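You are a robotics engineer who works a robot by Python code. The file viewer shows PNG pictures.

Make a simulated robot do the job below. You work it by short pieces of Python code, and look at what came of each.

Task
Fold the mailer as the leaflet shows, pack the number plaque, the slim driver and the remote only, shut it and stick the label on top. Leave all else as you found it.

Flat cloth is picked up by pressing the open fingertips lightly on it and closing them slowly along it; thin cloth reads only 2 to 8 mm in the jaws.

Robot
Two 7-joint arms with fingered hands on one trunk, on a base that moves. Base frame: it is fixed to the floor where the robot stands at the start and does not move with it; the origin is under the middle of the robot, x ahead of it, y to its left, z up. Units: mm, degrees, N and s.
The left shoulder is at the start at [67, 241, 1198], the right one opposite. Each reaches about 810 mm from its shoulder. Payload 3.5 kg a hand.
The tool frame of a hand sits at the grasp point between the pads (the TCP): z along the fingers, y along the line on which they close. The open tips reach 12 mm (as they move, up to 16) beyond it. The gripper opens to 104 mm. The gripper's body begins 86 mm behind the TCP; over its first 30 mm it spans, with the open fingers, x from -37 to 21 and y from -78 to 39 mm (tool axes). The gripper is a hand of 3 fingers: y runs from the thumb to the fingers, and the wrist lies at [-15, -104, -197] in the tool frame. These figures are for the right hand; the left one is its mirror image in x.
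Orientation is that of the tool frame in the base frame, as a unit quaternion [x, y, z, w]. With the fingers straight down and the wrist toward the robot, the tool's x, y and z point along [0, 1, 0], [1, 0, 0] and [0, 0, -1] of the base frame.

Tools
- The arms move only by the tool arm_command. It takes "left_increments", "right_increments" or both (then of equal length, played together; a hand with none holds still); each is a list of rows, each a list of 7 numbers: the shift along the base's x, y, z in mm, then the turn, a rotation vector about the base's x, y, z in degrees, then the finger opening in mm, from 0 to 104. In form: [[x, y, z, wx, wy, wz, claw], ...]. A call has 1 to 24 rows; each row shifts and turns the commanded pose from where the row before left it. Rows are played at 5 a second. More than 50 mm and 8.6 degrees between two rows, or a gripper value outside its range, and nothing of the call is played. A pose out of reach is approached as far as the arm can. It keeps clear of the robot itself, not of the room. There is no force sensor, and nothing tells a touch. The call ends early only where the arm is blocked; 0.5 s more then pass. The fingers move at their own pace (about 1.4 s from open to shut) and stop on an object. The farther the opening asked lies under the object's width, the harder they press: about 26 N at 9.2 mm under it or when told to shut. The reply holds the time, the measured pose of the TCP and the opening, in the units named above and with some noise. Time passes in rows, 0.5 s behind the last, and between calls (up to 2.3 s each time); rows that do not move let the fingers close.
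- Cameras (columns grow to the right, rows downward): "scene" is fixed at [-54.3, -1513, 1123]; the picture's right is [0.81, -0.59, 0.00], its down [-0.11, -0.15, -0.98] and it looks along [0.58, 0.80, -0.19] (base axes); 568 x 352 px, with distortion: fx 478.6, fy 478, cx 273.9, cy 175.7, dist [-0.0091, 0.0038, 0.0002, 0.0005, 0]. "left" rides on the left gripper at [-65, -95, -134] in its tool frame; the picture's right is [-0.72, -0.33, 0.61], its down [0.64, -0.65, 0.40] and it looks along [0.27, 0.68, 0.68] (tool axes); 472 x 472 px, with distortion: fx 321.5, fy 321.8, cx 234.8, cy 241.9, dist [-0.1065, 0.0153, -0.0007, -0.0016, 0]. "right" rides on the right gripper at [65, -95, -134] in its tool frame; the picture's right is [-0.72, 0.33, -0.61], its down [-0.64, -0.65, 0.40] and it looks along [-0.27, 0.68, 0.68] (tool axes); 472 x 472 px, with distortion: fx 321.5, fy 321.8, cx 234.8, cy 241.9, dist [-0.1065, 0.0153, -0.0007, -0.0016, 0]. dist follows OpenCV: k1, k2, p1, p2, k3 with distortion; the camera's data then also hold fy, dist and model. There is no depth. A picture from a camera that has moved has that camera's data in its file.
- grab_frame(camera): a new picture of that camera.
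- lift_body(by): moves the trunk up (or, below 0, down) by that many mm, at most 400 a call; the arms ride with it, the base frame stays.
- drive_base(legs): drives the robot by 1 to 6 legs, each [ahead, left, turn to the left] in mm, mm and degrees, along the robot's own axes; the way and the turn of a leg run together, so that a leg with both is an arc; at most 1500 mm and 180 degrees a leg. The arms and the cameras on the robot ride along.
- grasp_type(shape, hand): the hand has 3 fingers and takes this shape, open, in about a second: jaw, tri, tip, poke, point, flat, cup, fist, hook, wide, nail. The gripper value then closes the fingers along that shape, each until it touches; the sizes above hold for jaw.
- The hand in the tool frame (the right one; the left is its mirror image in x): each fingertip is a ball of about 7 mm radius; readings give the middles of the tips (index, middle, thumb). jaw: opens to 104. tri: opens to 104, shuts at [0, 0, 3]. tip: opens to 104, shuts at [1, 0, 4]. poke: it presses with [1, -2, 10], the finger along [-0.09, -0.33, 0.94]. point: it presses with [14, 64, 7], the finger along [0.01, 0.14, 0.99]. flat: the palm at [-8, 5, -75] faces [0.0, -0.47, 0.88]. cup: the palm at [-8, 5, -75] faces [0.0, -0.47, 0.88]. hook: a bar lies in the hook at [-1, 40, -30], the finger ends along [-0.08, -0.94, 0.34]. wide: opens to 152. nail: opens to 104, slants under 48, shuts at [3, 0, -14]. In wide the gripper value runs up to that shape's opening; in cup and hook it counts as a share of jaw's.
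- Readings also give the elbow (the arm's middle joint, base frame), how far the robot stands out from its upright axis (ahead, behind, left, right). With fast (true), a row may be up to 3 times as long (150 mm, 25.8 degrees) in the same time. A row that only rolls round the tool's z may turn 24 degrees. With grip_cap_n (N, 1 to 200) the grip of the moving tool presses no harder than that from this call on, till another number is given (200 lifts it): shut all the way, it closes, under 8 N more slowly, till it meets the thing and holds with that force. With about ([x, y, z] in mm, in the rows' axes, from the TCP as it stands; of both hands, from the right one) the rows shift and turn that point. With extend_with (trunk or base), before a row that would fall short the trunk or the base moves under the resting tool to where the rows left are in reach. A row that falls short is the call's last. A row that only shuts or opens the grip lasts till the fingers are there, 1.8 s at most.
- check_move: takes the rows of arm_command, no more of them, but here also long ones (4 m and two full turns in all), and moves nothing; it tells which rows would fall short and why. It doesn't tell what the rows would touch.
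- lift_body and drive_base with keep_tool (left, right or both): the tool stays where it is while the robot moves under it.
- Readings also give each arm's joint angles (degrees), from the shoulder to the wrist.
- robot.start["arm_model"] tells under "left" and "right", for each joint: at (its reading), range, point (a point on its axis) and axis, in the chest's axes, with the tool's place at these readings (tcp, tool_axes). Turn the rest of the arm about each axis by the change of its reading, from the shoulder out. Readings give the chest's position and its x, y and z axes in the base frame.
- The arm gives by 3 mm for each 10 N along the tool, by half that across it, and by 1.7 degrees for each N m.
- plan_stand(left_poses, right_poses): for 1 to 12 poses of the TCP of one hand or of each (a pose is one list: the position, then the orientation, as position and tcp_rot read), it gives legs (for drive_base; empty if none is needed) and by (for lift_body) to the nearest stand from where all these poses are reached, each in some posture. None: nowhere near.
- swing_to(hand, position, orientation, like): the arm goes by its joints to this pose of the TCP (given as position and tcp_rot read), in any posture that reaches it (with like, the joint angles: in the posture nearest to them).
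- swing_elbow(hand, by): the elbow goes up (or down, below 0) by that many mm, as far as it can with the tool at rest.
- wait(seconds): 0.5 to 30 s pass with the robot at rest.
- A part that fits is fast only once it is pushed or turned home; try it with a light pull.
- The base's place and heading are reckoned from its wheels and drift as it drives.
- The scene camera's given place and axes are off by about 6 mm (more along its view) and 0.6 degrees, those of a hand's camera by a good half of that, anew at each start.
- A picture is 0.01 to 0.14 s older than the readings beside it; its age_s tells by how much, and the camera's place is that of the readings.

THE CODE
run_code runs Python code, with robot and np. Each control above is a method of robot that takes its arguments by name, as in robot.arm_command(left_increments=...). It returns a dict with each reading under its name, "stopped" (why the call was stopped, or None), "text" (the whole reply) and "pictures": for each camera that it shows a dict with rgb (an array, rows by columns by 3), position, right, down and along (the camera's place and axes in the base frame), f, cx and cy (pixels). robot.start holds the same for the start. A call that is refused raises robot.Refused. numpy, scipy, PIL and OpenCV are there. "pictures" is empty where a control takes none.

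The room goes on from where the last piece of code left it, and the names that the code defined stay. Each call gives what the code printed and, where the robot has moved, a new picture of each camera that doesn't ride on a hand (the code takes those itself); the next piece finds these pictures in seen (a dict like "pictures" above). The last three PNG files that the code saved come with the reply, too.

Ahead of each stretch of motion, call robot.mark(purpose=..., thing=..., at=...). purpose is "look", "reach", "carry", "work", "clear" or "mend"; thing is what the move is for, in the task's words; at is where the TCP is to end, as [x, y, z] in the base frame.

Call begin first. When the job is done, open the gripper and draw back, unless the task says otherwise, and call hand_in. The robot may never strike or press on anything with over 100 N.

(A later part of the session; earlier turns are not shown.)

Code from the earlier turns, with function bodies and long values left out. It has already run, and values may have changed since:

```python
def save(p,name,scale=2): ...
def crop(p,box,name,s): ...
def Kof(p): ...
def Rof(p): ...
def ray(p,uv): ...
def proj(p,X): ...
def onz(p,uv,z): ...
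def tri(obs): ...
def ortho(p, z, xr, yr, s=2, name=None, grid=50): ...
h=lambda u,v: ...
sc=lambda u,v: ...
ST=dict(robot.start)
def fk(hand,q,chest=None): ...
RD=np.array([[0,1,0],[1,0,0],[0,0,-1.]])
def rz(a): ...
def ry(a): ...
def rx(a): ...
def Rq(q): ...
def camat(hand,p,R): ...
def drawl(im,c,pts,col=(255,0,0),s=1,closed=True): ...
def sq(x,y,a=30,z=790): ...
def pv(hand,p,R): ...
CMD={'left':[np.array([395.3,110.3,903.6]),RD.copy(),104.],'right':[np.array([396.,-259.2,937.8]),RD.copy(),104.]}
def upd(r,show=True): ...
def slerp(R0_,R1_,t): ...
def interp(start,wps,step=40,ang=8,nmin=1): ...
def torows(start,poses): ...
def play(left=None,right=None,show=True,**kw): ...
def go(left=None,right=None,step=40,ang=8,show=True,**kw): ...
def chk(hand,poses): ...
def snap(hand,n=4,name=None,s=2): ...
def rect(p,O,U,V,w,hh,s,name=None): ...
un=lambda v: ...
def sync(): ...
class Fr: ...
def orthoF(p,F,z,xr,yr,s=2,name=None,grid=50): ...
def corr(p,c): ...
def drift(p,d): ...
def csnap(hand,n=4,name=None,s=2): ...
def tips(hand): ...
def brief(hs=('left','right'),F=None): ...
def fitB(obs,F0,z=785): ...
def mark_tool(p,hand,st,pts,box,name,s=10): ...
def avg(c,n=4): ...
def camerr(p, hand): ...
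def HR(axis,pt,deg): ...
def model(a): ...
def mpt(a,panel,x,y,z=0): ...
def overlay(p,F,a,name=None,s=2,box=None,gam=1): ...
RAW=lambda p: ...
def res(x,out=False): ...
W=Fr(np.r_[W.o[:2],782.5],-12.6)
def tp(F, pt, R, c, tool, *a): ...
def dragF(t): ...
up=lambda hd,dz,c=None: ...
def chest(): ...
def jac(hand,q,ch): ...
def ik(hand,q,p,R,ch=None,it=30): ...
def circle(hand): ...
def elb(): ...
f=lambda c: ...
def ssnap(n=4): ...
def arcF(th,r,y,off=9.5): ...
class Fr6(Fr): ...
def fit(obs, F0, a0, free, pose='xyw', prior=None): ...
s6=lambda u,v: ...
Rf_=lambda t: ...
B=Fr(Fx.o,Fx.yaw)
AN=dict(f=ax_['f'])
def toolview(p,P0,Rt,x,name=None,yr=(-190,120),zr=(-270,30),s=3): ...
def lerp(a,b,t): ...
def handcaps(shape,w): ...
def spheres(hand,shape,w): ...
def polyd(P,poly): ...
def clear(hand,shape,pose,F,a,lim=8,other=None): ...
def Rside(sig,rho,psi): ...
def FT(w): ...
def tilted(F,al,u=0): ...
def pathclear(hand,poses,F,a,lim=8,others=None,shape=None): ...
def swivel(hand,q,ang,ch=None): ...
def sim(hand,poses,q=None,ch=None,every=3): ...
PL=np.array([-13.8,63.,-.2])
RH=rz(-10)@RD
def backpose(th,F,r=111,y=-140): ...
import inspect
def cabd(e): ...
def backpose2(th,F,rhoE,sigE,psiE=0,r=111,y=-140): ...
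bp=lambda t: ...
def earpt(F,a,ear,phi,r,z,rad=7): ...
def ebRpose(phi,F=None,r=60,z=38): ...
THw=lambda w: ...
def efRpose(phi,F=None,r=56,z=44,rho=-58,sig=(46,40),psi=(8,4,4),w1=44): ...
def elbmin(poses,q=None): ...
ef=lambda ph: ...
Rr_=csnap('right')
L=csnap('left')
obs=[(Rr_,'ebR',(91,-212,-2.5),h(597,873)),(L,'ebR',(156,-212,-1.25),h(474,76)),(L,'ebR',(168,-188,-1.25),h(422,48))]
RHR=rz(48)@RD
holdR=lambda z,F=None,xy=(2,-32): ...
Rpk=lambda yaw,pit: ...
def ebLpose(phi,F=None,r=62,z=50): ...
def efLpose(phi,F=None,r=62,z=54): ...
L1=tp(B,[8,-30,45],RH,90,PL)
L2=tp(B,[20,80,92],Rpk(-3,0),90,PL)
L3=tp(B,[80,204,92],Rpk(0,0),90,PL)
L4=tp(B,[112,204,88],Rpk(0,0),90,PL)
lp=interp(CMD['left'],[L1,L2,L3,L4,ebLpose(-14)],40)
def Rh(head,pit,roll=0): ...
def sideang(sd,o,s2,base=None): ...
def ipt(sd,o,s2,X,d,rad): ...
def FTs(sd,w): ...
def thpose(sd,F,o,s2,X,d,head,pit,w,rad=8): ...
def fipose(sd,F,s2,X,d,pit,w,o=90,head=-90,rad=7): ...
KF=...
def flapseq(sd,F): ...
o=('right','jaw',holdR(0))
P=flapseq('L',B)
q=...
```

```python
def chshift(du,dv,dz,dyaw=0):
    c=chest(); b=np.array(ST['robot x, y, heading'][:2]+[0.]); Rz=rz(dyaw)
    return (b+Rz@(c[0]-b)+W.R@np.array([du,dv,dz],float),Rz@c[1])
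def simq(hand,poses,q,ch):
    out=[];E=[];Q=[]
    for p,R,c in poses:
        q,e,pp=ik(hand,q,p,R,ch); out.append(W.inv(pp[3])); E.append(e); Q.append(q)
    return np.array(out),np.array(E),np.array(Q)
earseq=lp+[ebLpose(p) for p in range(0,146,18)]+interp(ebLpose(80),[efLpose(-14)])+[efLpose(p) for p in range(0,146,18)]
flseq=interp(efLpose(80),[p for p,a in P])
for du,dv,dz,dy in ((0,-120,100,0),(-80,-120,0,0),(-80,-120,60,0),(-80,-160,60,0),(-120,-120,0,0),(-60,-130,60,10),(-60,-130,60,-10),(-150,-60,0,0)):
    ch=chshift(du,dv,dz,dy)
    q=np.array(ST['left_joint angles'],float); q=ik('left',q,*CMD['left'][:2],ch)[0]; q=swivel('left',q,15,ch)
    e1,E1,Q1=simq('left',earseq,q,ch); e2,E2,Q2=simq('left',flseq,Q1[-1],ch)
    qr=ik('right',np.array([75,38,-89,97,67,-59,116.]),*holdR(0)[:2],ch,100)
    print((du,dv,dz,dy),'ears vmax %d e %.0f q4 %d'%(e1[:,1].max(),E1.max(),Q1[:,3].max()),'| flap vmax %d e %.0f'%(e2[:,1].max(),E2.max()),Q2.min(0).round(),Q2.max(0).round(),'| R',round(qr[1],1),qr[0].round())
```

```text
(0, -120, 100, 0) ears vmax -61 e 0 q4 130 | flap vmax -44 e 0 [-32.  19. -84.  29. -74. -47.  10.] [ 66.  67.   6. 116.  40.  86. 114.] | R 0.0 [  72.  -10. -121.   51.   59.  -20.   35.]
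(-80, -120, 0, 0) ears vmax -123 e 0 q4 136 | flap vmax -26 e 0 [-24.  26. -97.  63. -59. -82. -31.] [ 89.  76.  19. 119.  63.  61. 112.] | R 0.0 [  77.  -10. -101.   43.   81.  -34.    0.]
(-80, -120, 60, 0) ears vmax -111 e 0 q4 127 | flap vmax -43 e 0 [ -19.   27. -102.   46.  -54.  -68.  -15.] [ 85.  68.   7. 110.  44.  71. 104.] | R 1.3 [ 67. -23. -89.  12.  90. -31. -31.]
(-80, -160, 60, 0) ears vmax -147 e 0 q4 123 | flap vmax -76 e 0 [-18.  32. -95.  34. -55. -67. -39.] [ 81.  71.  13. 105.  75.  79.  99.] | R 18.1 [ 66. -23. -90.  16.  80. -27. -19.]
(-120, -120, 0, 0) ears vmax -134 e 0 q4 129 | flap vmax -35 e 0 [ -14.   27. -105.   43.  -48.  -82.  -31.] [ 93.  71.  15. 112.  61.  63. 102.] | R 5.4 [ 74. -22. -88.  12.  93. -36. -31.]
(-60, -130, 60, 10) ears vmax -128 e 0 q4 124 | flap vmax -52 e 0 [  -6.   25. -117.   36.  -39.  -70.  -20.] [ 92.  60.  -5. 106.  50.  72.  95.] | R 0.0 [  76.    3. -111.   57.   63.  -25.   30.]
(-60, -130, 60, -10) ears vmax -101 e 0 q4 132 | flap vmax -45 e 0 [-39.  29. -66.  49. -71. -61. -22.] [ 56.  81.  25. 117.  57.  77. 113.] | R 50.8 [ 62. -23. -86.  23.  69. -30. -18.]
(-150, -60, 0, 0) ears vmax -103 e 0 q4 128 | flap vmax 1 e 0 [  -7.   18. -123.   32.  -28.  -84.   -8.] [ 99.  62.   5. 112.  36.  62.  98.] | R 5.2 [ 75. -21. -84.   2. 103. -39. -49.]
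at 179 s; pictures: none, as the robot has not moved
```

```python
def ebLpose(phi,F=None,r=62,z=52,yaw=12,pit=18):
    return tp(F or B,earpt(F,dict(AN,b=np.interp(phi,[0,50,90,143],[84,88,85,80])),'ebL',phi,r,z,6.4),Rpk(yaw,pit),90,PL)
def efLpose(phi,F=None,r=64,z=56,yaw=12,pit=32):
    return tp(F or B,earpt(F,dict(AN,f=np.interp(phi,[0,50,90,143],[85,90,87,81])),'efL',phi,r,z,6.4),Rpk(yaw,pit),90,PL)
RHR=rz(70)@RD
holdR=lambda z,F=None,xy=(2,-36):tp(F or B,[xy[0],xy[1],z],RHR,0,[0,0,11])
o=('right','jaw',holdR(0))
print('hold',clear('right','jaw',holdR(0),B,AN,15))
for ph in (-14,0,30,60,90,120,145): print('eb',ph,clear('left','point',ebLpose(ph),B,dict(AN,ebL=max(ph,0)),8,o))
for ph in (-14,0,30,60,90,120,145): print('ef',ph,clear('left','point',efLpose(ph),B,dict(AN,ebL=92,efL=max(ph,0)),8,o))
for dz in (130,180):
    ch=chshift(0,0,dz)
    st=(CMD['left'][0]+[0,0,dz],CMD['left'][1],90)
    lp=interp(st,[tp(B,[75,206,100],Rpk(12,12),90,PL),tp(B,[114,206,84],Rpk(12,14),90,PL),ebLpose(-14)],40)
    earseq=lp+[ebLpose(p) for p in range(0,146,18)]+interp(ebLpose(80),[efLpose(-14)])+[efLpose(p) for p in range(0,146,18)]
    q=sim('left',earseq,None,ch,every=4)
    print(ik('right',np.array([75,38,-89,97,67,-59,116.]),*holdR(0)[:2],ch,100)[:2])
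pathclear('left',lp,B,AN,8,[holdR(200)])
```

```text
hold {'th2-base': 0, 'ix2-base': 1, 'mid2-base': 1, 'th2-table': 3}
eb -14 {'palm-wL': -10, 'th2-ebL': -5, 'ix0-wL': -1}
eb 0 {'ix1-ebL': -3, 'ix2-ebL': -2, 'palm-wL': 0, 'ix0-wL': 1, 'ix0-ebL': 7}
eb 30 {'ix1-ebL': -3, 'ix2-ebL': -3, 'ix0-ebL': 8}
eb 60 {'ix1-ebL': -2, 'ix2-ebL': -1, 'ix0-ebL': 8}
eb 90 {'ix2-ebL': 0, 'ix1-ebL': 1, 'th2-ebL': 8}
eb 120 {'ix2-ebL': -1, 'ix1-ebL': 0}
eb 145 {'ix2-ebL': -3, 'ix1-ebL': -2}
ef -14 {'ix1-efL': 6}
ef 0 {'ix1-efL': -7, 'ix2-efL': -7}
ef 30 {'ix1-efL': -7, 'ix2-efL': -7}
ef 60 {'ix1-efL': -4, 'ix2-efL': -4, 'th2-efL': 4}
ef 90 {'ix2-efL': 0, 'ix1-efL': 2, 'th2-efL': 5}
ef 120 {'ix2-efL': -1, 'ix1-efL': 4}
ef 145 {'ix2-efL': -3, 'ix1-efL': 2}
l 3 e0.0 q [ 18  19 -35 112   0 -89  48] sw 26 elb [-248 -112  261] wr [ -35 -283  324]
l 7 e0.0 q [ 21  26 -23 102  12 -87  45] sw 34 elb [-234  -74  279] wr [  19 -185  322]
l 11 e0.0 q [ 22  23 -24  96  13 -85  44] sw 33 elb [-232  -87  274] wr [  26 -193  291]
l 15 e0.0 q [ 17  19 -29 105   6 -91  51] sw 26 elb [-254 -111  260] wr [ -15 -253  295]
l 19 e0.0 q [ 12  22 -27 111  10 -94  51] sw 29 elb [-279  -92  260] wr [ -39 -232  299]
l 23 e0.0 q [  -1   29  -20  124   20 -100   51] sw 34 elb [-338  -58  272] wr [ -97 -195  310]
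l 27 e0.0 q [  14   22  -24  110   20 -102   49] sw 28 elb [-267  -93  262] wr [ -23 -222  312]
l 31 e0.0 q [  16   13  -33  110   12 -106   56] sw 19 elb [-256 -140  252] wr [ -35 -299  317]
(array([  62.8,   10.2, -100.7,   54.9,  100.2,  -27. ,  -48.4]), np.float64(0.0003999906354010818))
l 3 e0.0 q [ 17  19 -36 107  -1 -83  50] sw 27 elb [-254 -111  309] wr [ -35 -283  346]
l 7 e0.0 q [ 20  25 -26  94  11 -78  47] sw 36 elb [-239  -77  326] wr [  19 -185  322]
l 11 e0.0 q [ 21  22 -28  86  12 -75  46] sw 35 elb [-233  -93  322] wr [  26 -193  291]
l 15 e0.0 q [ 16  18 -32  95   5 -81  53] sw 28 elb [-258 -114  308] wr [ -15 -253  295]
l 19 e0.0 q [ 11  22 -30 102   9 -84  52] sw 30 elb [-283  -94  309] wr [ -39 -232  299]
l 23 e0.0 q [ -1  30 -24 114  19 -90  52] sw 37 elb [-340  -56  323] wr [ -97 -195  310]
l 27 e0.0 q [ 13  22 -28 101  19 -92  49] sw 31 elb [-271  -93  312] wr [ -23 -222  312]
l 31 e0.0 q [ 15  14 -35 101  11 -96  56] sw 20 elb [-264 -139  300] wr [ -35 -299  317]
(array([ 53.6,   0.6, -89.1,  31.9, 107.9, -31.5, -72.5]), np.float64(0.03818140325211061))
  left 0 {'ix0-other ix1': -8}
  left 1 {'palm-other ix0': 15}
  left 8 {'ix0-wL': -2, 'palm-wL': -1}
  left 9 {'palm-wL': -10, 'th2-ebL': -5, 'ix0-wL': -1}
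at 179 s; pictures: none, as the robot has not moved
```

```python
r=play(right=[ef(p) for p in (144,144,122,100,78)],show=False)
robot.mark(purpose='reach',thing='mailer ears, left',at=list(map(float,CMD['left'][0]+[0,0,140])))
r=robot.lift_body(by=140); upd(r,False); print(r['stopped'],r['chest position'],r['chest axes'])
for hd in CMD: print(hd,np.array(ST[hd+'_position'])-CMD[hd][0])
elb()
Rr_=csnap('right'); L=csnap('left'); S=ssnap()
overlay(Rr_,B,AN,'r.png',2); overlay(L,B,AN,'l.png',2); overlay(S,B,AN,'s.png',3,box=(100,40,430,280))
```

```text
None [159.9, -120.4, 1338.9] [[0.9748, -0.2181, -0.0464], [0.2184, 0.9759, 0.0001], [0.0453, -0.0103, 0.9989]]
left [ -0.    0.2 139.5]
right [  2.2  -2.1 138.9]
elbows W [-243.5 -185.2  274.1] [-205.4 -778.1  313.3]
at 182 s; pictures: scene, r.png, l.png, s.png
```

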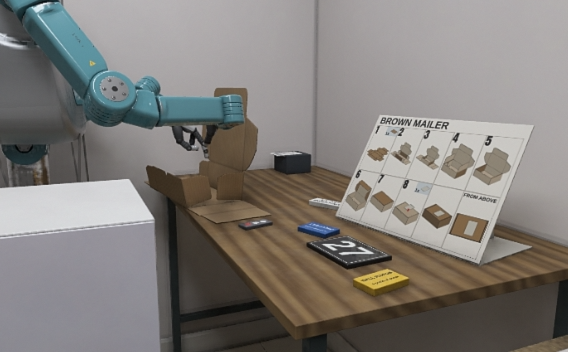

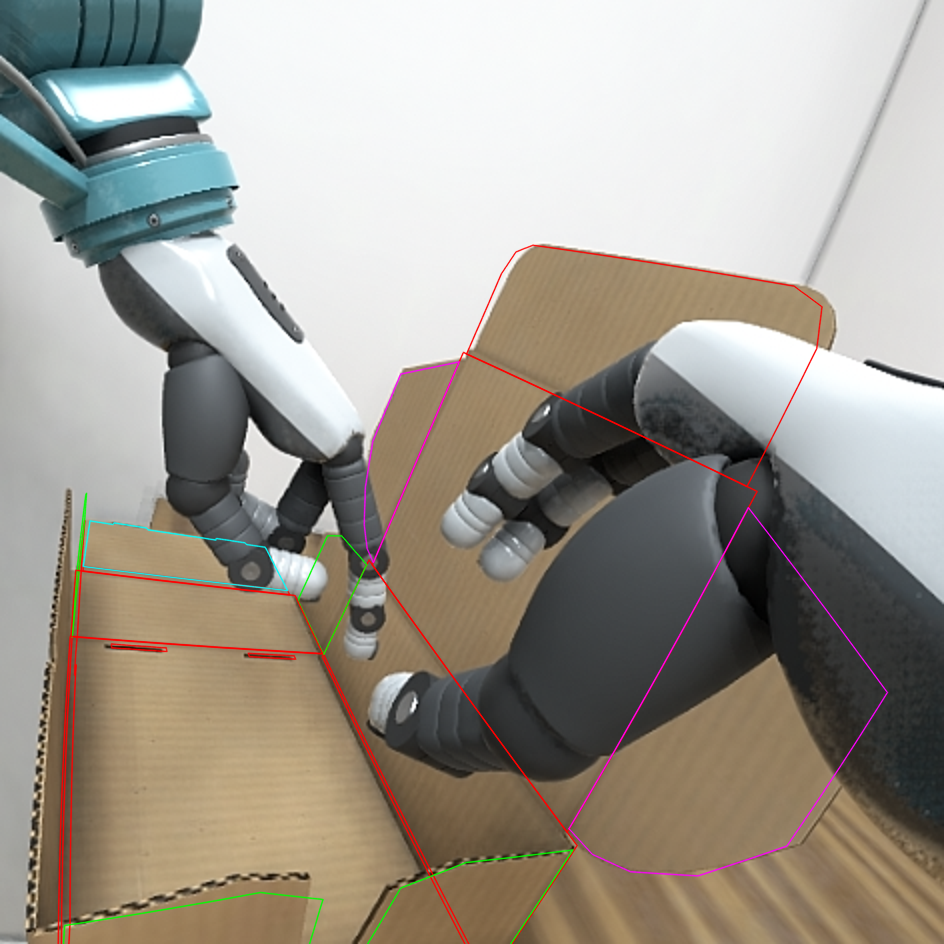

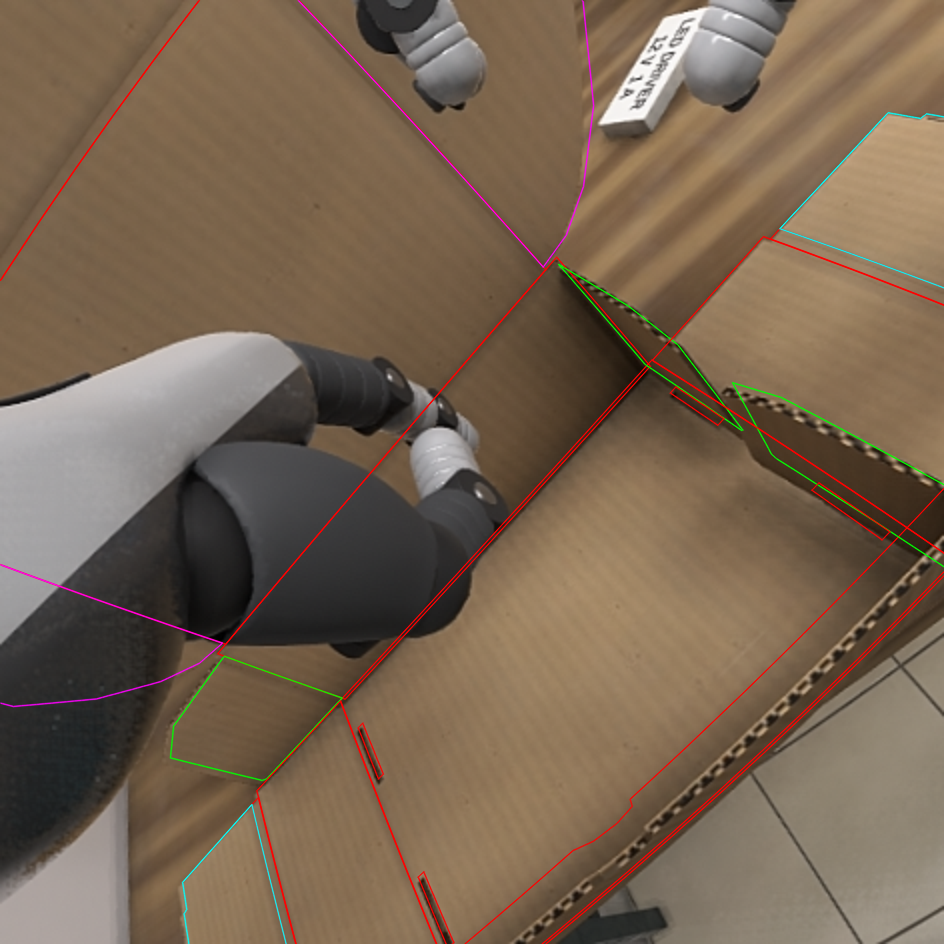

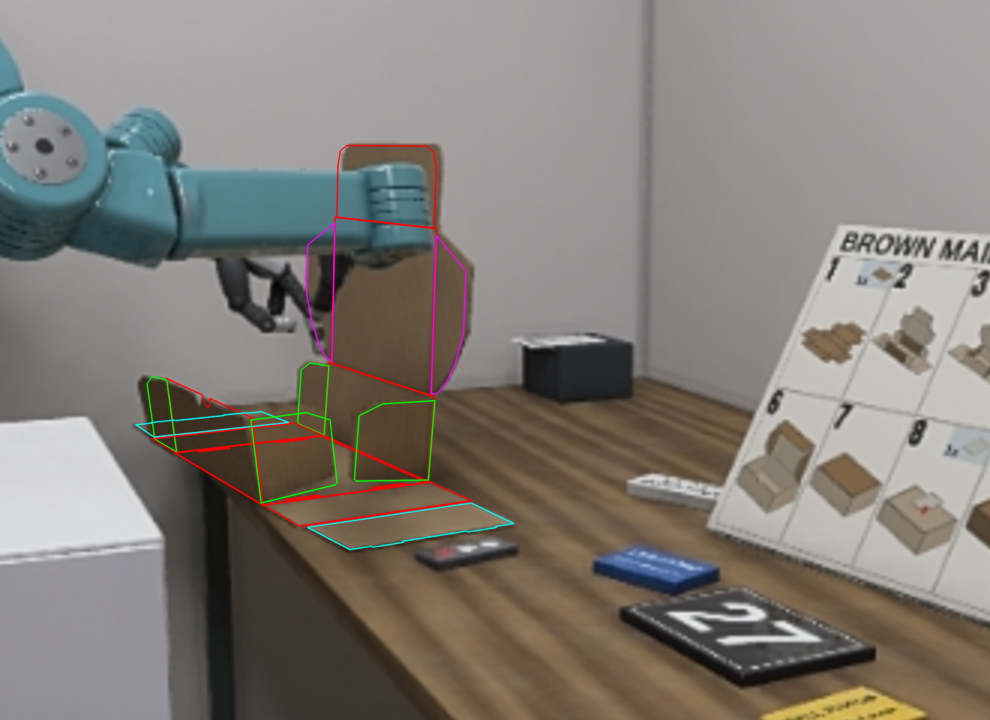

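```python
for hd in CMD: CMD[hd][0]=CMD[hd][0]+[0,0,140]
obs=[(L,'efR',(-156,-212,-1.25),h(725,392)),(L,'efR',(-168,-188,-1.25),h(775,402)),(L,'f',((-174,-20,-1.25),(-174,-131,-1.25)),h(700,778)),(L,'f',((-174,-20,-1.25),(-174,-131,-1.25)),h(900,578)),
     (Rr_,'efR',(-156,-212,-1.25),h(309,877)),(Rr_,'f',(-174,-131.5,-1.25),h(31,930))]
F_,a_=fit(obs,B,dict(AN),['f','efR'],pose='')
AN.update(f=a_['f'],efR=a_['efR'],b=83.5,lid=2)
def ebLpose(phi,F=None,r=62,z=50):
    return tp(F or B,earpt(F,dict(AN,b=np.interp(phi,[0,50,90,143],[84,88,86,81])),'ebL',phi,r,z,6.4),Rpk(np.interp(phi,[0,90],[0,8]),np.interp(phi,[0,60],[6,14])),90,PL)
def efLpose(phi,F=None,r=64,z=56,yaw=12,pit=32):
    return tp(F or B,earpt(F,dict(AN,f=np.interp(phi,[0,50,90,143],[79,87,86,79])),'efL',phi,r,z,6.4),Rpk(yaw,pit),90,PL)
lp=interp(CMD['left'],[tp(B,[20,60,125],Rpk(0,3),90,PL),tp(B,[75,204,100],Rpk(0,4),90,PL),tp(B,[112,206,86],Rpk(0,4),90,PL),ebLpose(-17)],40)
rp=interp(CMD['right'],[tp(B,[0,-70,135],Rh(80,72),20,[0,0,11]),tp(B,[2,-38,60],RHR,0,[0,0,11]),holdR(12)+(20,),holdR(-8)+(7,)],35,7)
print(len(lp),len(rp))
pathclear('left',lp,B,AN,8,rp); pathclear('right',rp,B,AN,8,lp)
q=sim('right',rp); q=sim('left',lp+[ebLpose(p) for p in range(0,146,18)])
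```

```text
W [  75.3 -389.     0. ] yaw -4.6 pitch 0.0 roll 0.0 {'f': 80.7, 'efR': 97.6} 
 res [ 2.4  0.7  6.2  3.7  1.  -0.6 -1.8  0.7  3.7 -0.6]
10 14
  left 7 {'ix0-wL': 7}
  left 8 {'ix0-wL': 4, 'palm-wL': 6}
  left 9 {'th2-ebL': -2, 'palm-wL': 2, 'ix0-wL': 2, 'ix1-ebL': 6, 'ix0-ebL': 7}
  right 11 {'th2-base': 6, 'ix2-base': 6, 'mid2-base': 6}
  right 12 {'th2-base': -1, 'ix2-base': 0, 'mid2-base': 0, 'th2-table': 2}
  right 13 {'th2-base': -8, 'ix2-base': -7, 'mid2-base': -7, 'th2-table': -5, 'ix1-base': 7, 'mid1-base': 7}
r 2 e0.0 q [ 36  18 -32  67  93 -68 -70] sw 36 elb [-177 -754  324] wr [  89 -672  295]
r 5 e0.0 q [ 40  13 -43  64  77 -62 -66] sw 38 elb [-159 -722  329] wr [  87 -594  292]
r 8 e0.0 q [ 41   4 -51  52  62 -54 -55] sw 38 elb [-152 -674  331] wr [  75 -531  252]
r 11 e0.0 q [ 43  -2 -49  36  67 -48 -67] sw 35 elb [-148 -644  337] wr [  75 -530  214]
r 13 e0.0 q [ 44  -5 -47  27  69 -46 -74] sw 34 elb [-144 -628  344] wr [  75 -530  200]
l 2 e0.0 q [ 16  16 -42 109  -5 -86  51] sw 25 elb [-268 -128  273] wr [ -73 -320  331]
l 5 e0.0 q [ 14  30 -31 106   8 -74  45] sw 40 elb [-280  -57  296] wr [ -44 -207  314]
l 8 e0.0 q [ 21  28 -31  87  14 -63  38] sw 43 elb [-248  -64  304] wr [  10 -170  277]
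l 11 e0.0 q [ 17  28 -31  91  13 -67  41] sw 42 elb [-264  -65  297] wr [ -11 -181  269]
l 14 e0.0 q [ 15  24 -33  98  10 -79  48] sw 35 elb [-272  -86  285] wr [ -31 -228  283]
l 17 e0.0 q [ 19  15 -37  93   4 -83  52] sw 28 elb [-249 -130  279] wr [ -17 -287  287]
l 18 e0.0 q [ 22  13 -37  88   4 -82  52] sw 27 elb [-234 -145  283] wr [  -1 -300  287]
at 182 s; pictures: none, as the robot has not moved
```

```python
RHR=rz(45)@RD
holdR=lambda z,F=None,xy=(2,-34):tp(F or B,[xy[0],xy[1],z],RHR,0,[0,0,11])
o=('right','jaw',holdR(0))
print(clear('right','jaw',holdR(0),B,dict(AN,f=88),15))
for ph in (120,145): print(clear('left','point',ebLpose(ph),B,dict(AN,ebL=ph),4,o),clear('left','point',efLpose(ph),B,dict(AN,efL=ph),4,o))
lp=interp(CMD['left'],[tp(B,[35,130,118],Rpk(6,3),90,PL)],30)
rp=interp(CMD['right'],[tp(B,[0,-70,130],Rh(72,72),20,[0,0,11]),tp(B,[2,-36,70],RHR,0,[0,0,11]),holdR(14)+(20,),holdR(-7)+(7,)],35,7)
pathclear('left',lp,B,AN,8,rp); pathclear('right',rp,B,AN,8,lp); q=sim('right',rp,every=6)
robot.mark(purpose='reach',thing='mailer floor (to hold it) and left ears',at=list(map(float,rp[-1][0])))
r=play(left=lp,right=rp,show=False); elb(); brief(F=B)
print(swivel('left',ST['left_joint angles'],None))
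```

```text
{'th2-base': 0, 'ix2-base': 1, 'mid2-base': 1, 'th2-table': 3}
{'ix2-ebL': 0, 'ix1-ebL': 1} {'ix2-efL': 1}
{'ix2-ebL': -2, 'ix1-ebL': 0} {'ix2-efL': -1}
  right 13 {'th2-base': 8}
  right 14 {'th2-base': 0, 'ix2-base': 1, 'mid2-base': 1, 'th2-table': 3}
  right 15 {'th2-base': -6, 'ix2-base': -6, 'mid2-base': -6, 'th2-table': -4}
r 5 e0.0 q [ 34  16 -41  74  72 -55 -55] sw 38 elb [-183 -741  316] wr [  61 -604  293]
r 11 e0.0 q [ 33   5 -48  63  36 -47 -19] sw 31 elb [-187 -679  304] wr [  31 -516  241]
r 15 e0.0 q [ 34   1 -49  51  40 -38 -26] sw 31 elb [-184 -660  306] wr [  31 -515  201]
elbows W [-283.5  -93.8  277.3] [-182.  -660.8  306.1]
left cmd [-29.  137.1 121.1] err [-2.8 -2.4 -2.1] w 96.0 tips [[31.4, 128.0, 115.6], [-36.4, 144.4, 176.7], [1.6, 122.1, 144.4]] tool [[-13.5, 62.3, 0.3], [10.2, -6.3, -57.4], [-16.1, 30.6, -27.0]]
right cmd [  2. -34.   4.] err [ 5.6 -3.   8.3] w 0.1 tips [[1.0, -30.1, 9.6], [16.5, -44.6, 9.8], [7.7, -38.7, 10.3]] tool [[9.5, 0.1, 2.7], [-11.7, 0.9, 2.5], [-1.3, -1.2, 2.0]]
30.89271073123032
at 186 s; pictures: scene
```

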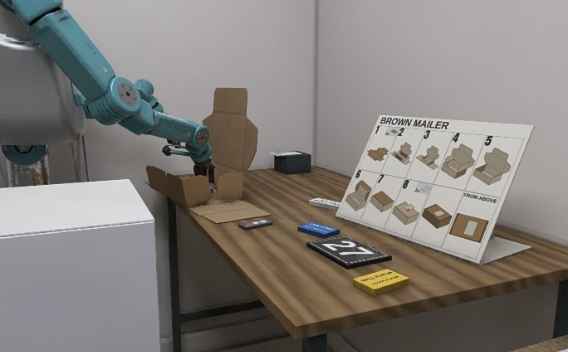

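```python
r=robot.swing_elbow(hand='left',by=-40); upd(r,False); elb(); print(r['stopped'],swivel('left',ST['left_joint angles'],None)); brief(('left',),B)
lp=interp(CMD['left'],[tp(B,[72,204,102],Rpk(0,3),90,PL),tp(B,[112,208,84],Rpk(0,3),90,PL),tp(B,[114,204,56],Rpk(0,3),90,PL)],35)
pathclear('left',lp,B,AN,8)
e,E,Q=simq('left',lp+[ebLpose(p) for p in range(0,146,18)],ST['left_joint angles'],chest()); print(e[:,1].round())
```

```text
elbows W [-326.9 -188.5  253.1] [-186.8 -660.4  307.1]
None 3.2484455241147554
left cmd [-29.  137.1 121.1] err [-2.4 -1.6 -2.5] w 96.0 tips [[31.9, 128.8, 115.2], [-36.0, 145.2, 176.3], [2.0, 122.9, 144.0]] tool [[-13.5, 62.3, 0.3], [10.2, -6.3, -57.4], [-16.1, 30.6, -27.0]]
  left 5 {'ix1-ebL': 6, 'ix2-ebL': 6}
[-166. -146. -126. -127. -128. -134. -140. -143. -149. -159. -172. -186. -198. -209. -218.]
at 188 s; pictures: scene
```

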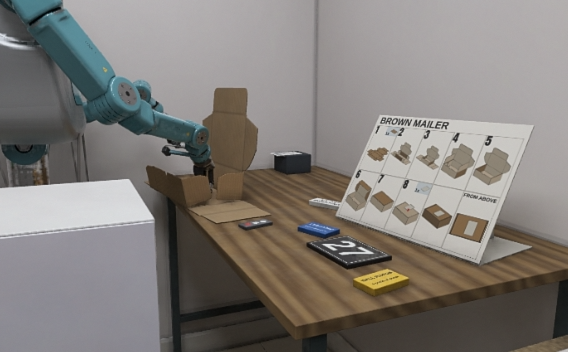

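```python
CMD['left'][0]=CMD['left'][0]+B.R@np.array([-2.3,-1.8,-2.1])
lp=interp(CMD['left'],[tp(B,[72,204,102],Rpk(0,3),90,PL),tp(B,[112,208,84],Rpk(0,3),90,PL),tp(B,[114,204,56],Rpk(0,3),90,PL)],35)
robot.mark(purpose='reach',thing='mailer ear, back left',at=list(map(float,lp[-1][0])))
r=play(left=lp,show=False); elb(); brief(F=B)
L=csnap('left'); Rr_=csnap('right'); overlay(L,B,AN,'l.png',2); overlay(Rr_,B,AN,'r.png',2)
```

```text
elbows W [-273.4 -118.8  274.9] [-183.7 -658.1  305.2]
left cmd [ 51.1 217.8  59.1] err [0.9 0.7 2.9] w 96.0 tips [[114.3, 205.6, 58.6], [48.4, 228.7, 119.6], [84.0, 202.7, 87.5]] tool [[-13.5, 62.3, 0.3], [10.2, -6.3, -57.4], [-16.1, 30.6, -27.0]]
right cmd [  2. -34.   4.] err [ 5.5 -0.7  6.1] w 0.1 tips [[2.0, -31.7, 8.3], [17.0, -42.3, 7.9], [11.1, -34.0, 10.8]] tool [[6.0, -1.8, 1.8], [-12.1, 1.3, 2.2], [-2.1, 3.0, -0.7]]
at 189 s; pictures: scene, l.png, r.png
```

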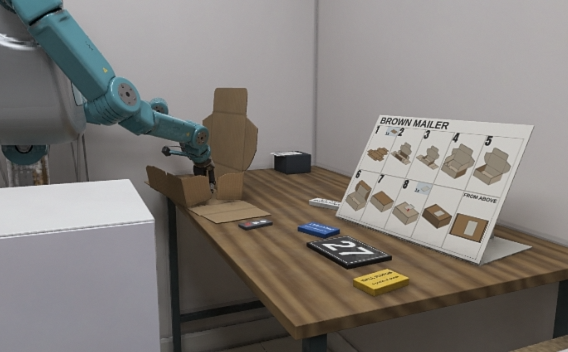

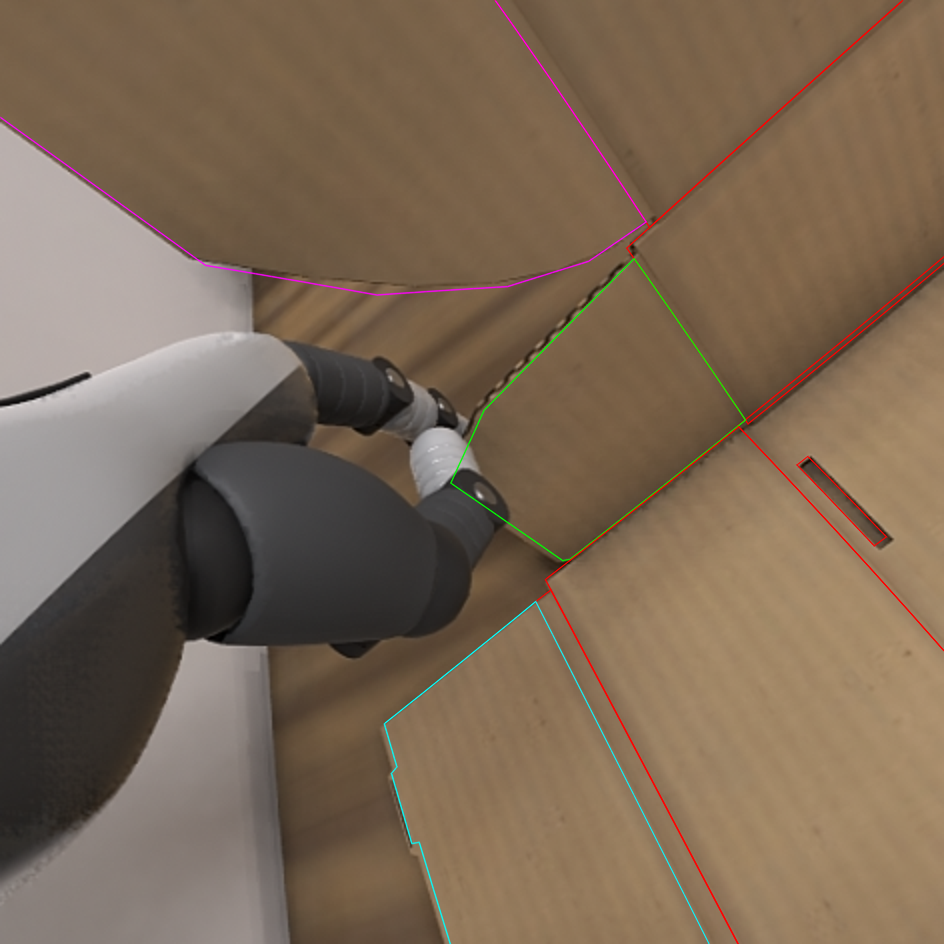

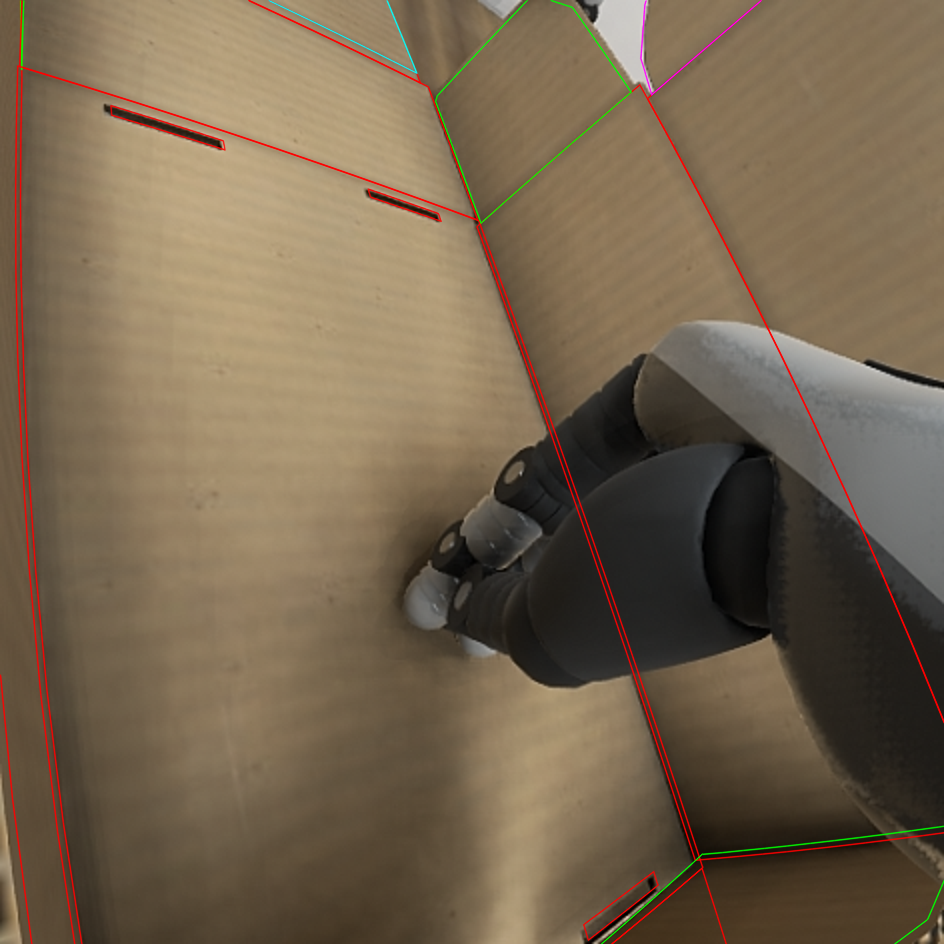

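```python
CMD['left'][0]=CMD['left'][0]+B.R@np.array([.8,.6,1.8])
seq=interp(CMD['left'],[ebLpose(-6)],20)+[ebLpose(p) for p in (8,22,36,50,64,78,92,106,118,130,142,142)]
robot.mark(purpose='work',thing='mailer ear, back left',at=list(map(float,seq[-1][0])))
r=play(left=seq,show=False); elb(); brief(F=B)
a=dict(AN,ebL=144,b=80)
L=csnap('left'); Rr_=csnap('right'); overlay(L,B,a,'l.png',2); overlay(Rr_,B,a,'r.png',2)
```

```text
elbows W [-241.8 -146.6  277.9] [-185.9 -658.9  306.6]
left cmd [-9.9 92.5 70. ] err [-1.5  1.8 -0.8] w 0.0 tips [[49.6, 90.3, 53.6], [-5.5, 105.4, 126.5], [26.6, 83.5, 88.2]] tool [[-12.6, 61.9, 1.0], [10.2, -6.3, -57.4], [-16.1, 30.6, -27.0]]
right cmd [  2. -34.   4.] err [3.4 0.4 6.3] w 0.1 tips [[-0.1, -30.7, 8.5], [14.4, -39.8, 9.0], [9.0, -33.0, 11.0]] tool [[6.0, -1.8, 1.8], [-10.7, 2.0, 1.3], [-2.1, 3.0, -0.7]]
at 193 s; pictures: scene, l.png, r.png
```

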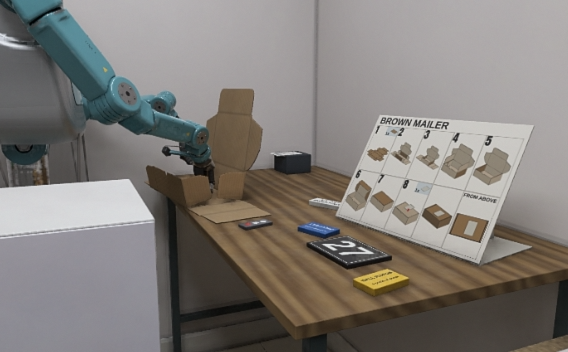

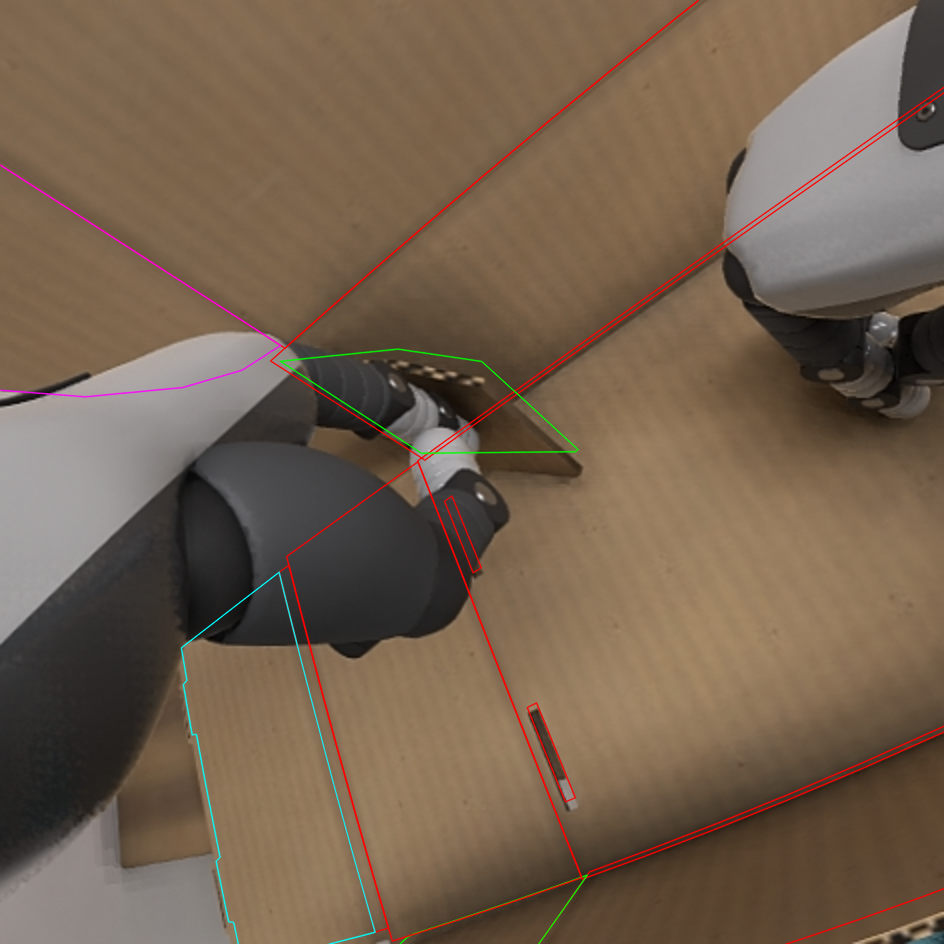

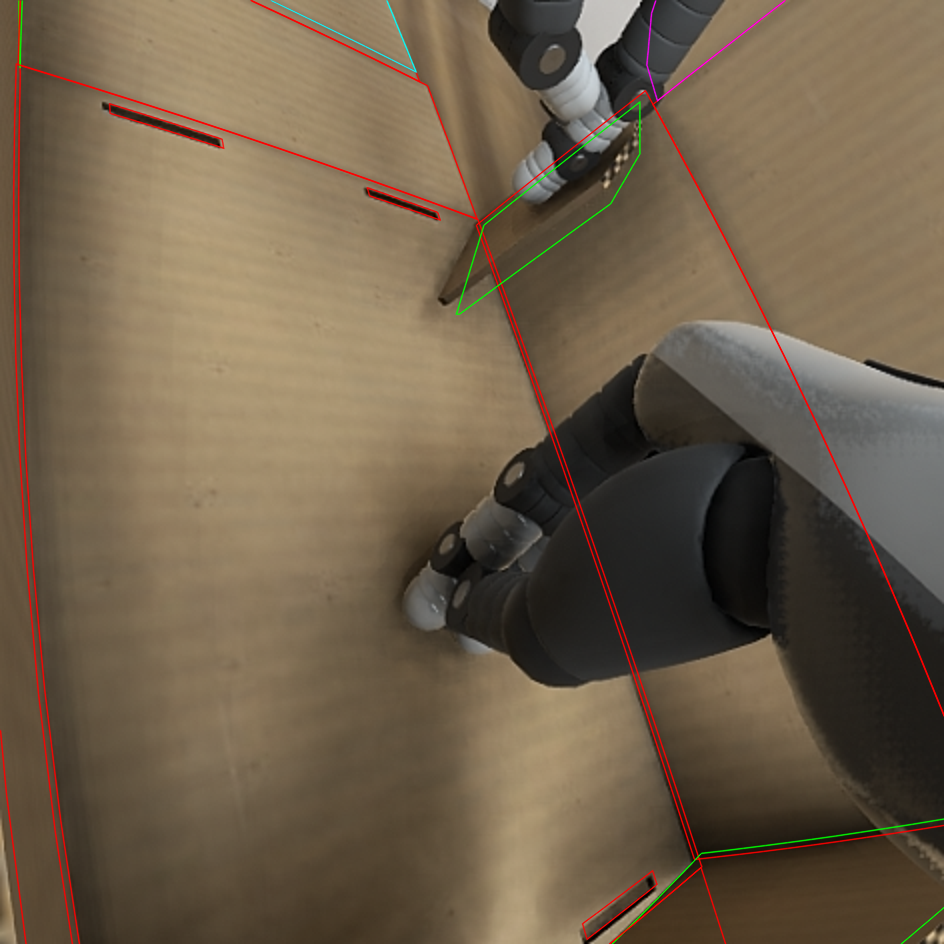

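```python
r=play(left=[ebLpose(p) for p in (151,151,130,110,90)]+[tp(B,[20,156,56],Rpk(9,18),90,PL)],show=False); elb()
r=robot.swing_elbow(hand='left',by=-40); upd(r,False); elb()
L=csnap('left'); Rr_=csnap('right'); a=dict(AN,ebL=94,b=82); overlay(L,B,a,'l.png',2); overlay(Rr_,B,a,'r.png',2)
lp=interp(CMD['left'],[tp(B,[-62,222,62],Rpk(12,27),90,PL),tp(B,[-112,228,60],Rpk(12,30),90,PL),efLpose(-14)],35)
pathclear('left',lp,B,dict(AN,ebL=94),8)
e,E,Q=simq('left',lp+[efLpose(p) for p in range(0,146,18)],ST['left_joint angles'],chest()); print(e[:,1].round(),Q.max(0).round(),Q.min(0).round())
```

```text
elbows W [-273.9  -92.7  280.3] [-185.9 -658.9  306.6]
elbows W [-298.6 -169.8  258.7] [-185.5 -659.6  303. ]
  left 5 {'ix1-efL': 5, 'ix2-efL': 5}
  left 6 {'ix1-efL': 5}
[-158. -147. -136. -134. -133. -143. -153. -151. -151. -155. -163. -172. -183. -195. -205. -214.] [ 11.  12.  -2. 121.   8. -91.  37.] [ -10.   -2.  -18.  100.   -3. -105.   27.]
at 196 s; pictures: scene, l.png, r.png
```

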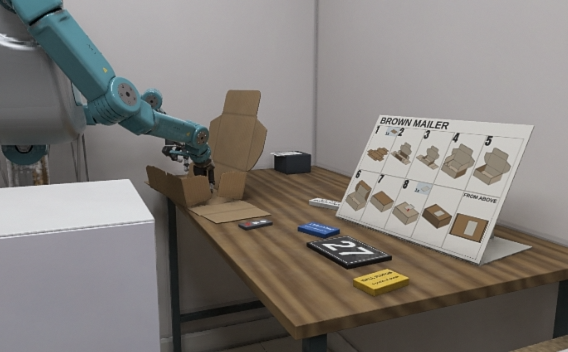

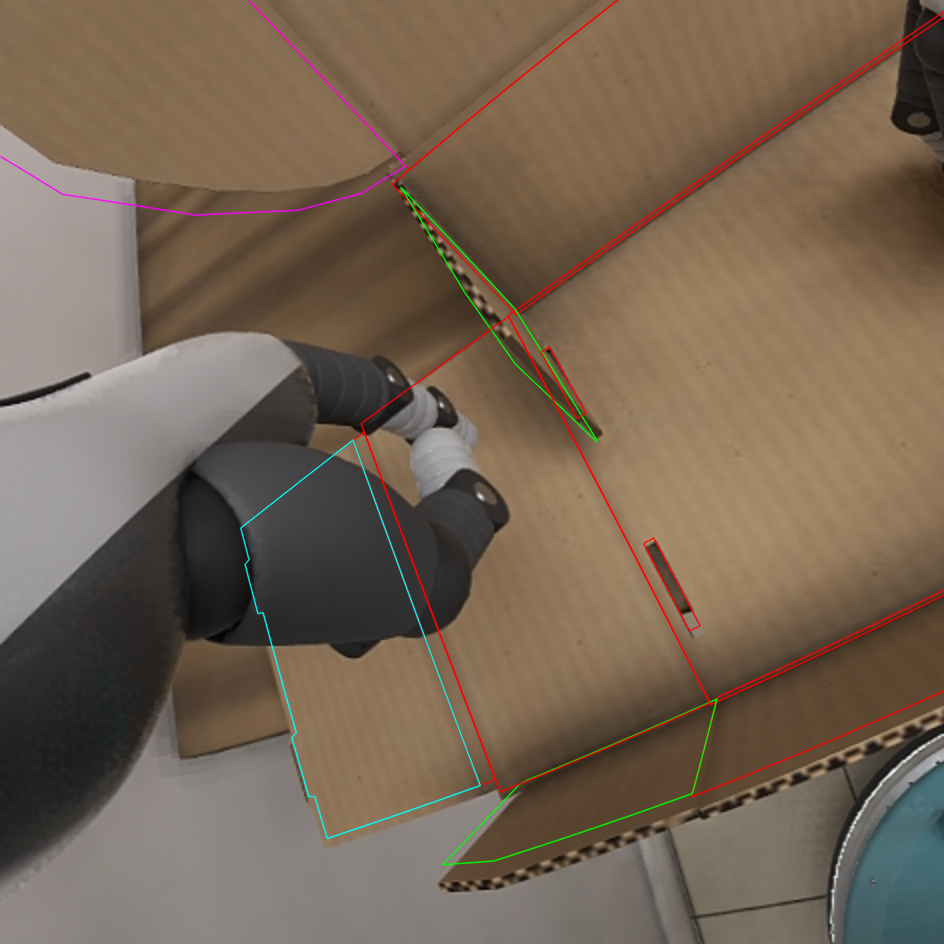

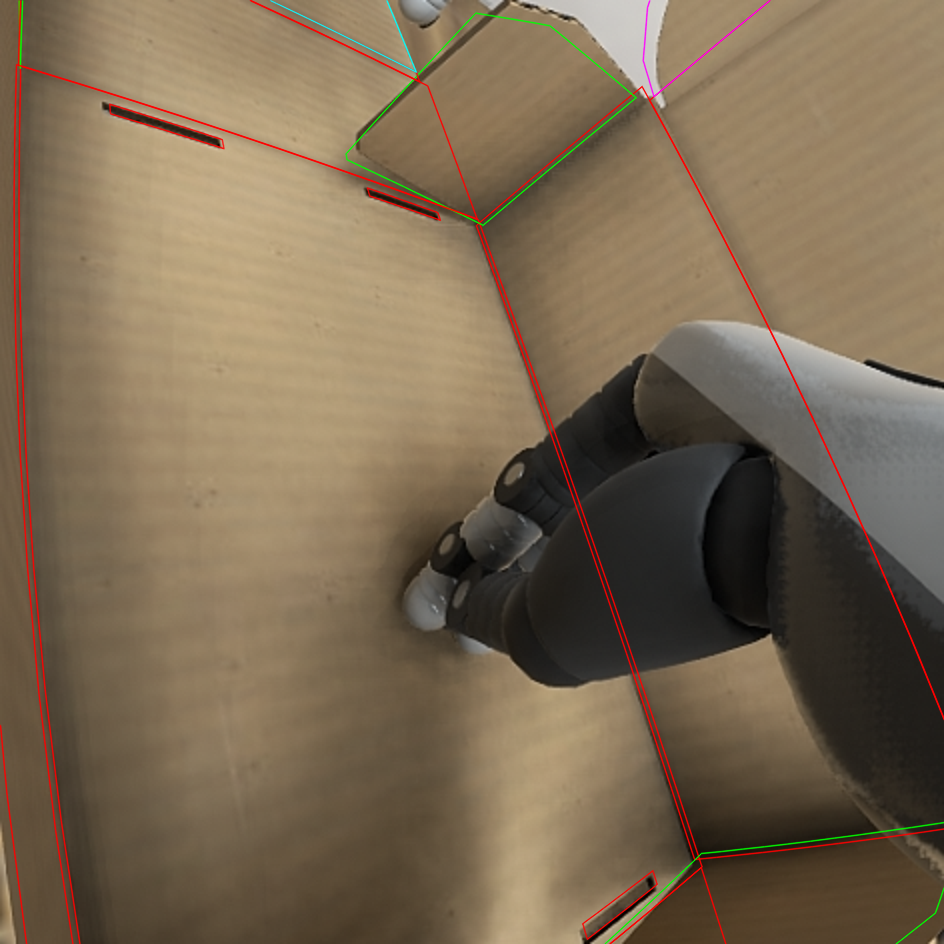

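```python
AN.update(b=76,f=77,ebL=95,lid=0)
def efLpose(phi,F=None,r=64,z=54,yaw=12,pit=32):
    return tp(F or B,earpt(F,dict(AN,f=np.interp(phi,[0,50,90,143],[77,88,88,84])),'efL',phi,r,z,6.4),Rpk(yaw,pit),90,PL)
lp=interp(CMD['left'],[tp(B,[-62,226,62],Rpk(12,27),90,PL),tp(B,[-118,232,58],Rpk(12,30),90,PL),efLpose(-15)],35)
pathclear('left',lp,B,AN,6)
seq=lp+[efLpose(p) for p in (-3,10,24,38,52,66,80,94,108,120,132,144,144)]
robot.mark(purpose='work',thing='mailer ear, front left',at=list(map(float,seq[-1][0])))
r=play(left=seq,show=False); elb(); brief(F=B)
a=dict(AN,efL=144,f=80)
L=csnap('left'); Rr_=csnap('right'); overlay(L,B,a,'l.png',2); overlay(Rr_,B,a,'r.png',2)
```

```text
left 5 {'ix1-efL': 5, 'ix2-efL': 5}
  left 6 {'ix1-efL': 2, 'ix0-efL': 6}
elbows W [-259.7 -140.9  270.8] [-185.4 -657.5  306.2]
left cmd [-105.8   86.6   90.2] err [ 2.4  1.9 -0.2] w 96.0 tips [[-48.1, 86.8, 57.4], [-81.6, 103.6, 142.3], [-60.6, 81.4, 97.0]] tool [[-13.7, 62.7, -0.1], [10.2, -6.3, -57.4], [-16.1, 30.6, -27.0]]
right cmd [  2. -34.   4.] err [3.3 0.4 6.2] w 0.1 tips [[-0.2, -30.7, 8.4], [14.3, -39.8, 8.9], [8.9, -33.0, 10.9]] tool [[6.0, -1.8, 1.8], [-10.7, 2.0, 1.3], [-2.1, 3.0, -0.7]]
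at 201 s; pictures: scene, l.png, r.png
```

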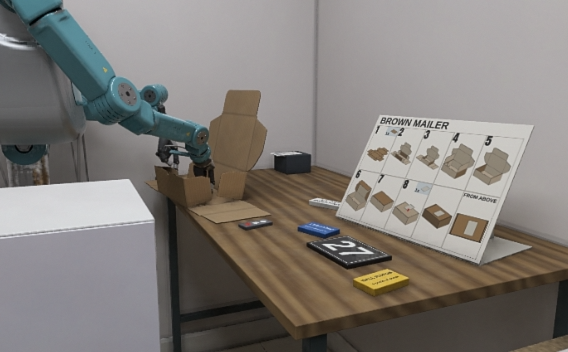

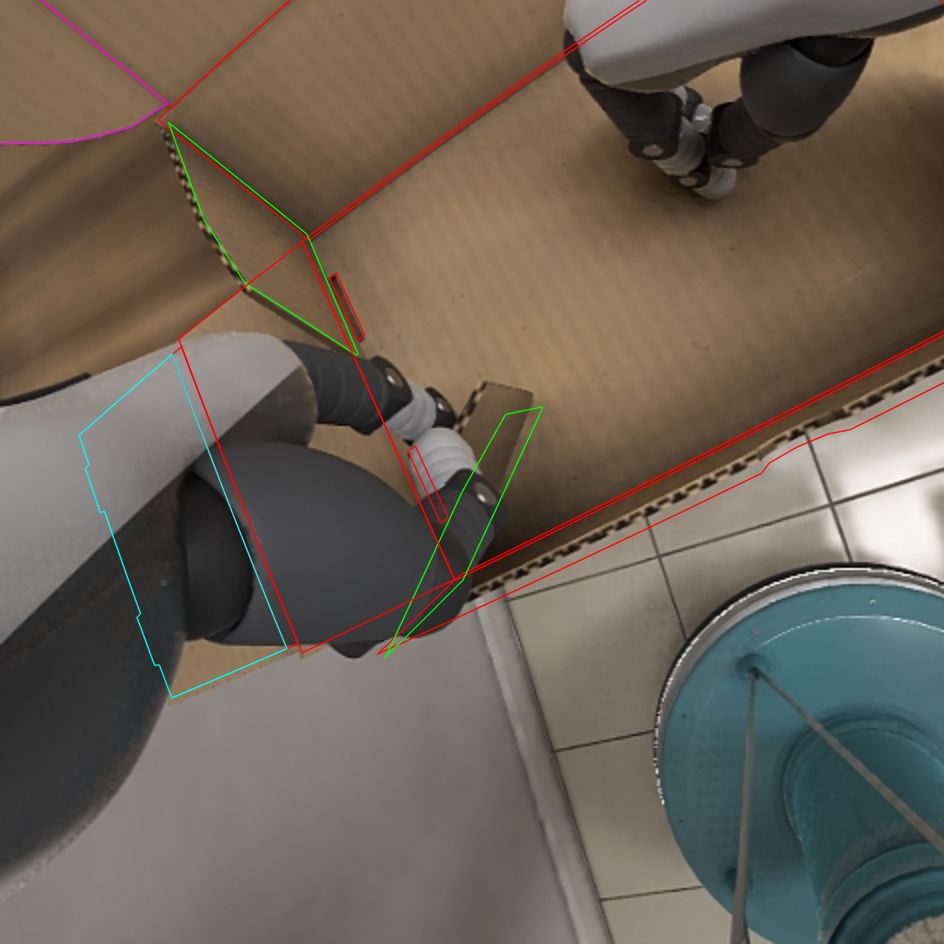

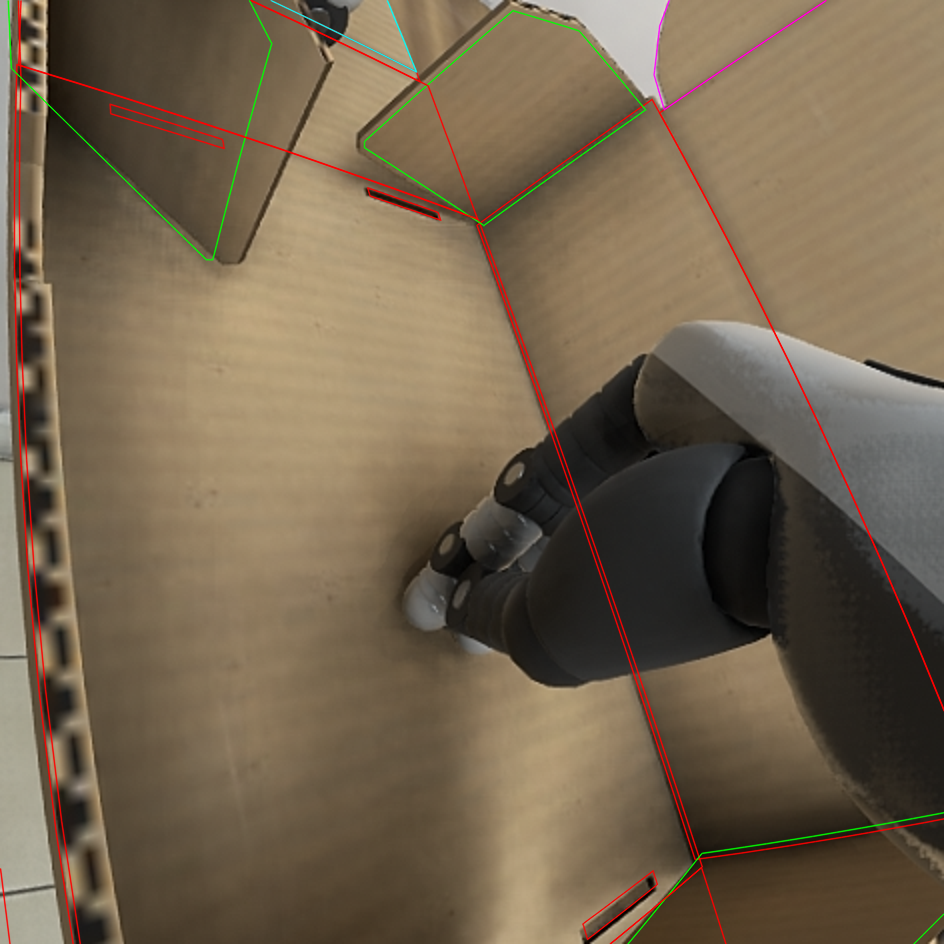

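```python
obs=[(L,'efL',(-156,212,-1.25),h(486,384)),(L,'efL',(-91,212,-1.25),h(531,393)),(L,'f',((-174,20,-1.25),(-174,131,-1.25)),h(600,536)),
     (Rr_,'efL',(-156,212,-1.25),h(329,62)),(Rr_,'efL',(-91,212,-1.25),h(241,262))]
F_,a_=fit(obs,B,dict(AN,efL=140),['f','efL'],pose='')
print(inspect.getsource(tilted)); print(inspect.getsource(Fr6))
```

```text
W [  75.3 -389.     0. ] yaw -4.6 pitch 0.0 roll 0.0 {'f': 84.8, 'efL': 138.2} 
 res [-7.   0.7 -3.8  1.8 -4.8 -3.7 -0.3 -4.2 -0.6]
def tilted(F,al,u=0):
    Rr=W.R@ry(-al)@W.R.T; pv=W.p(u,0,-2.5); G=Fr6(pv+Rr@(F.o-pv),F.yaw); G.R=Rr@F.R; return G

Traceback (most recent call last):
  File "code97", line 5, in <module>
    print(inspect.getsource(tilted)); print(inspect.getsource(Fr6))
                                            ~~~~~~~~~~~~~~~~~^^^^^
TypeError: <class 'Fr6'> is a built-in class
at 201 s; pictures: none, as the robot has not moved
```

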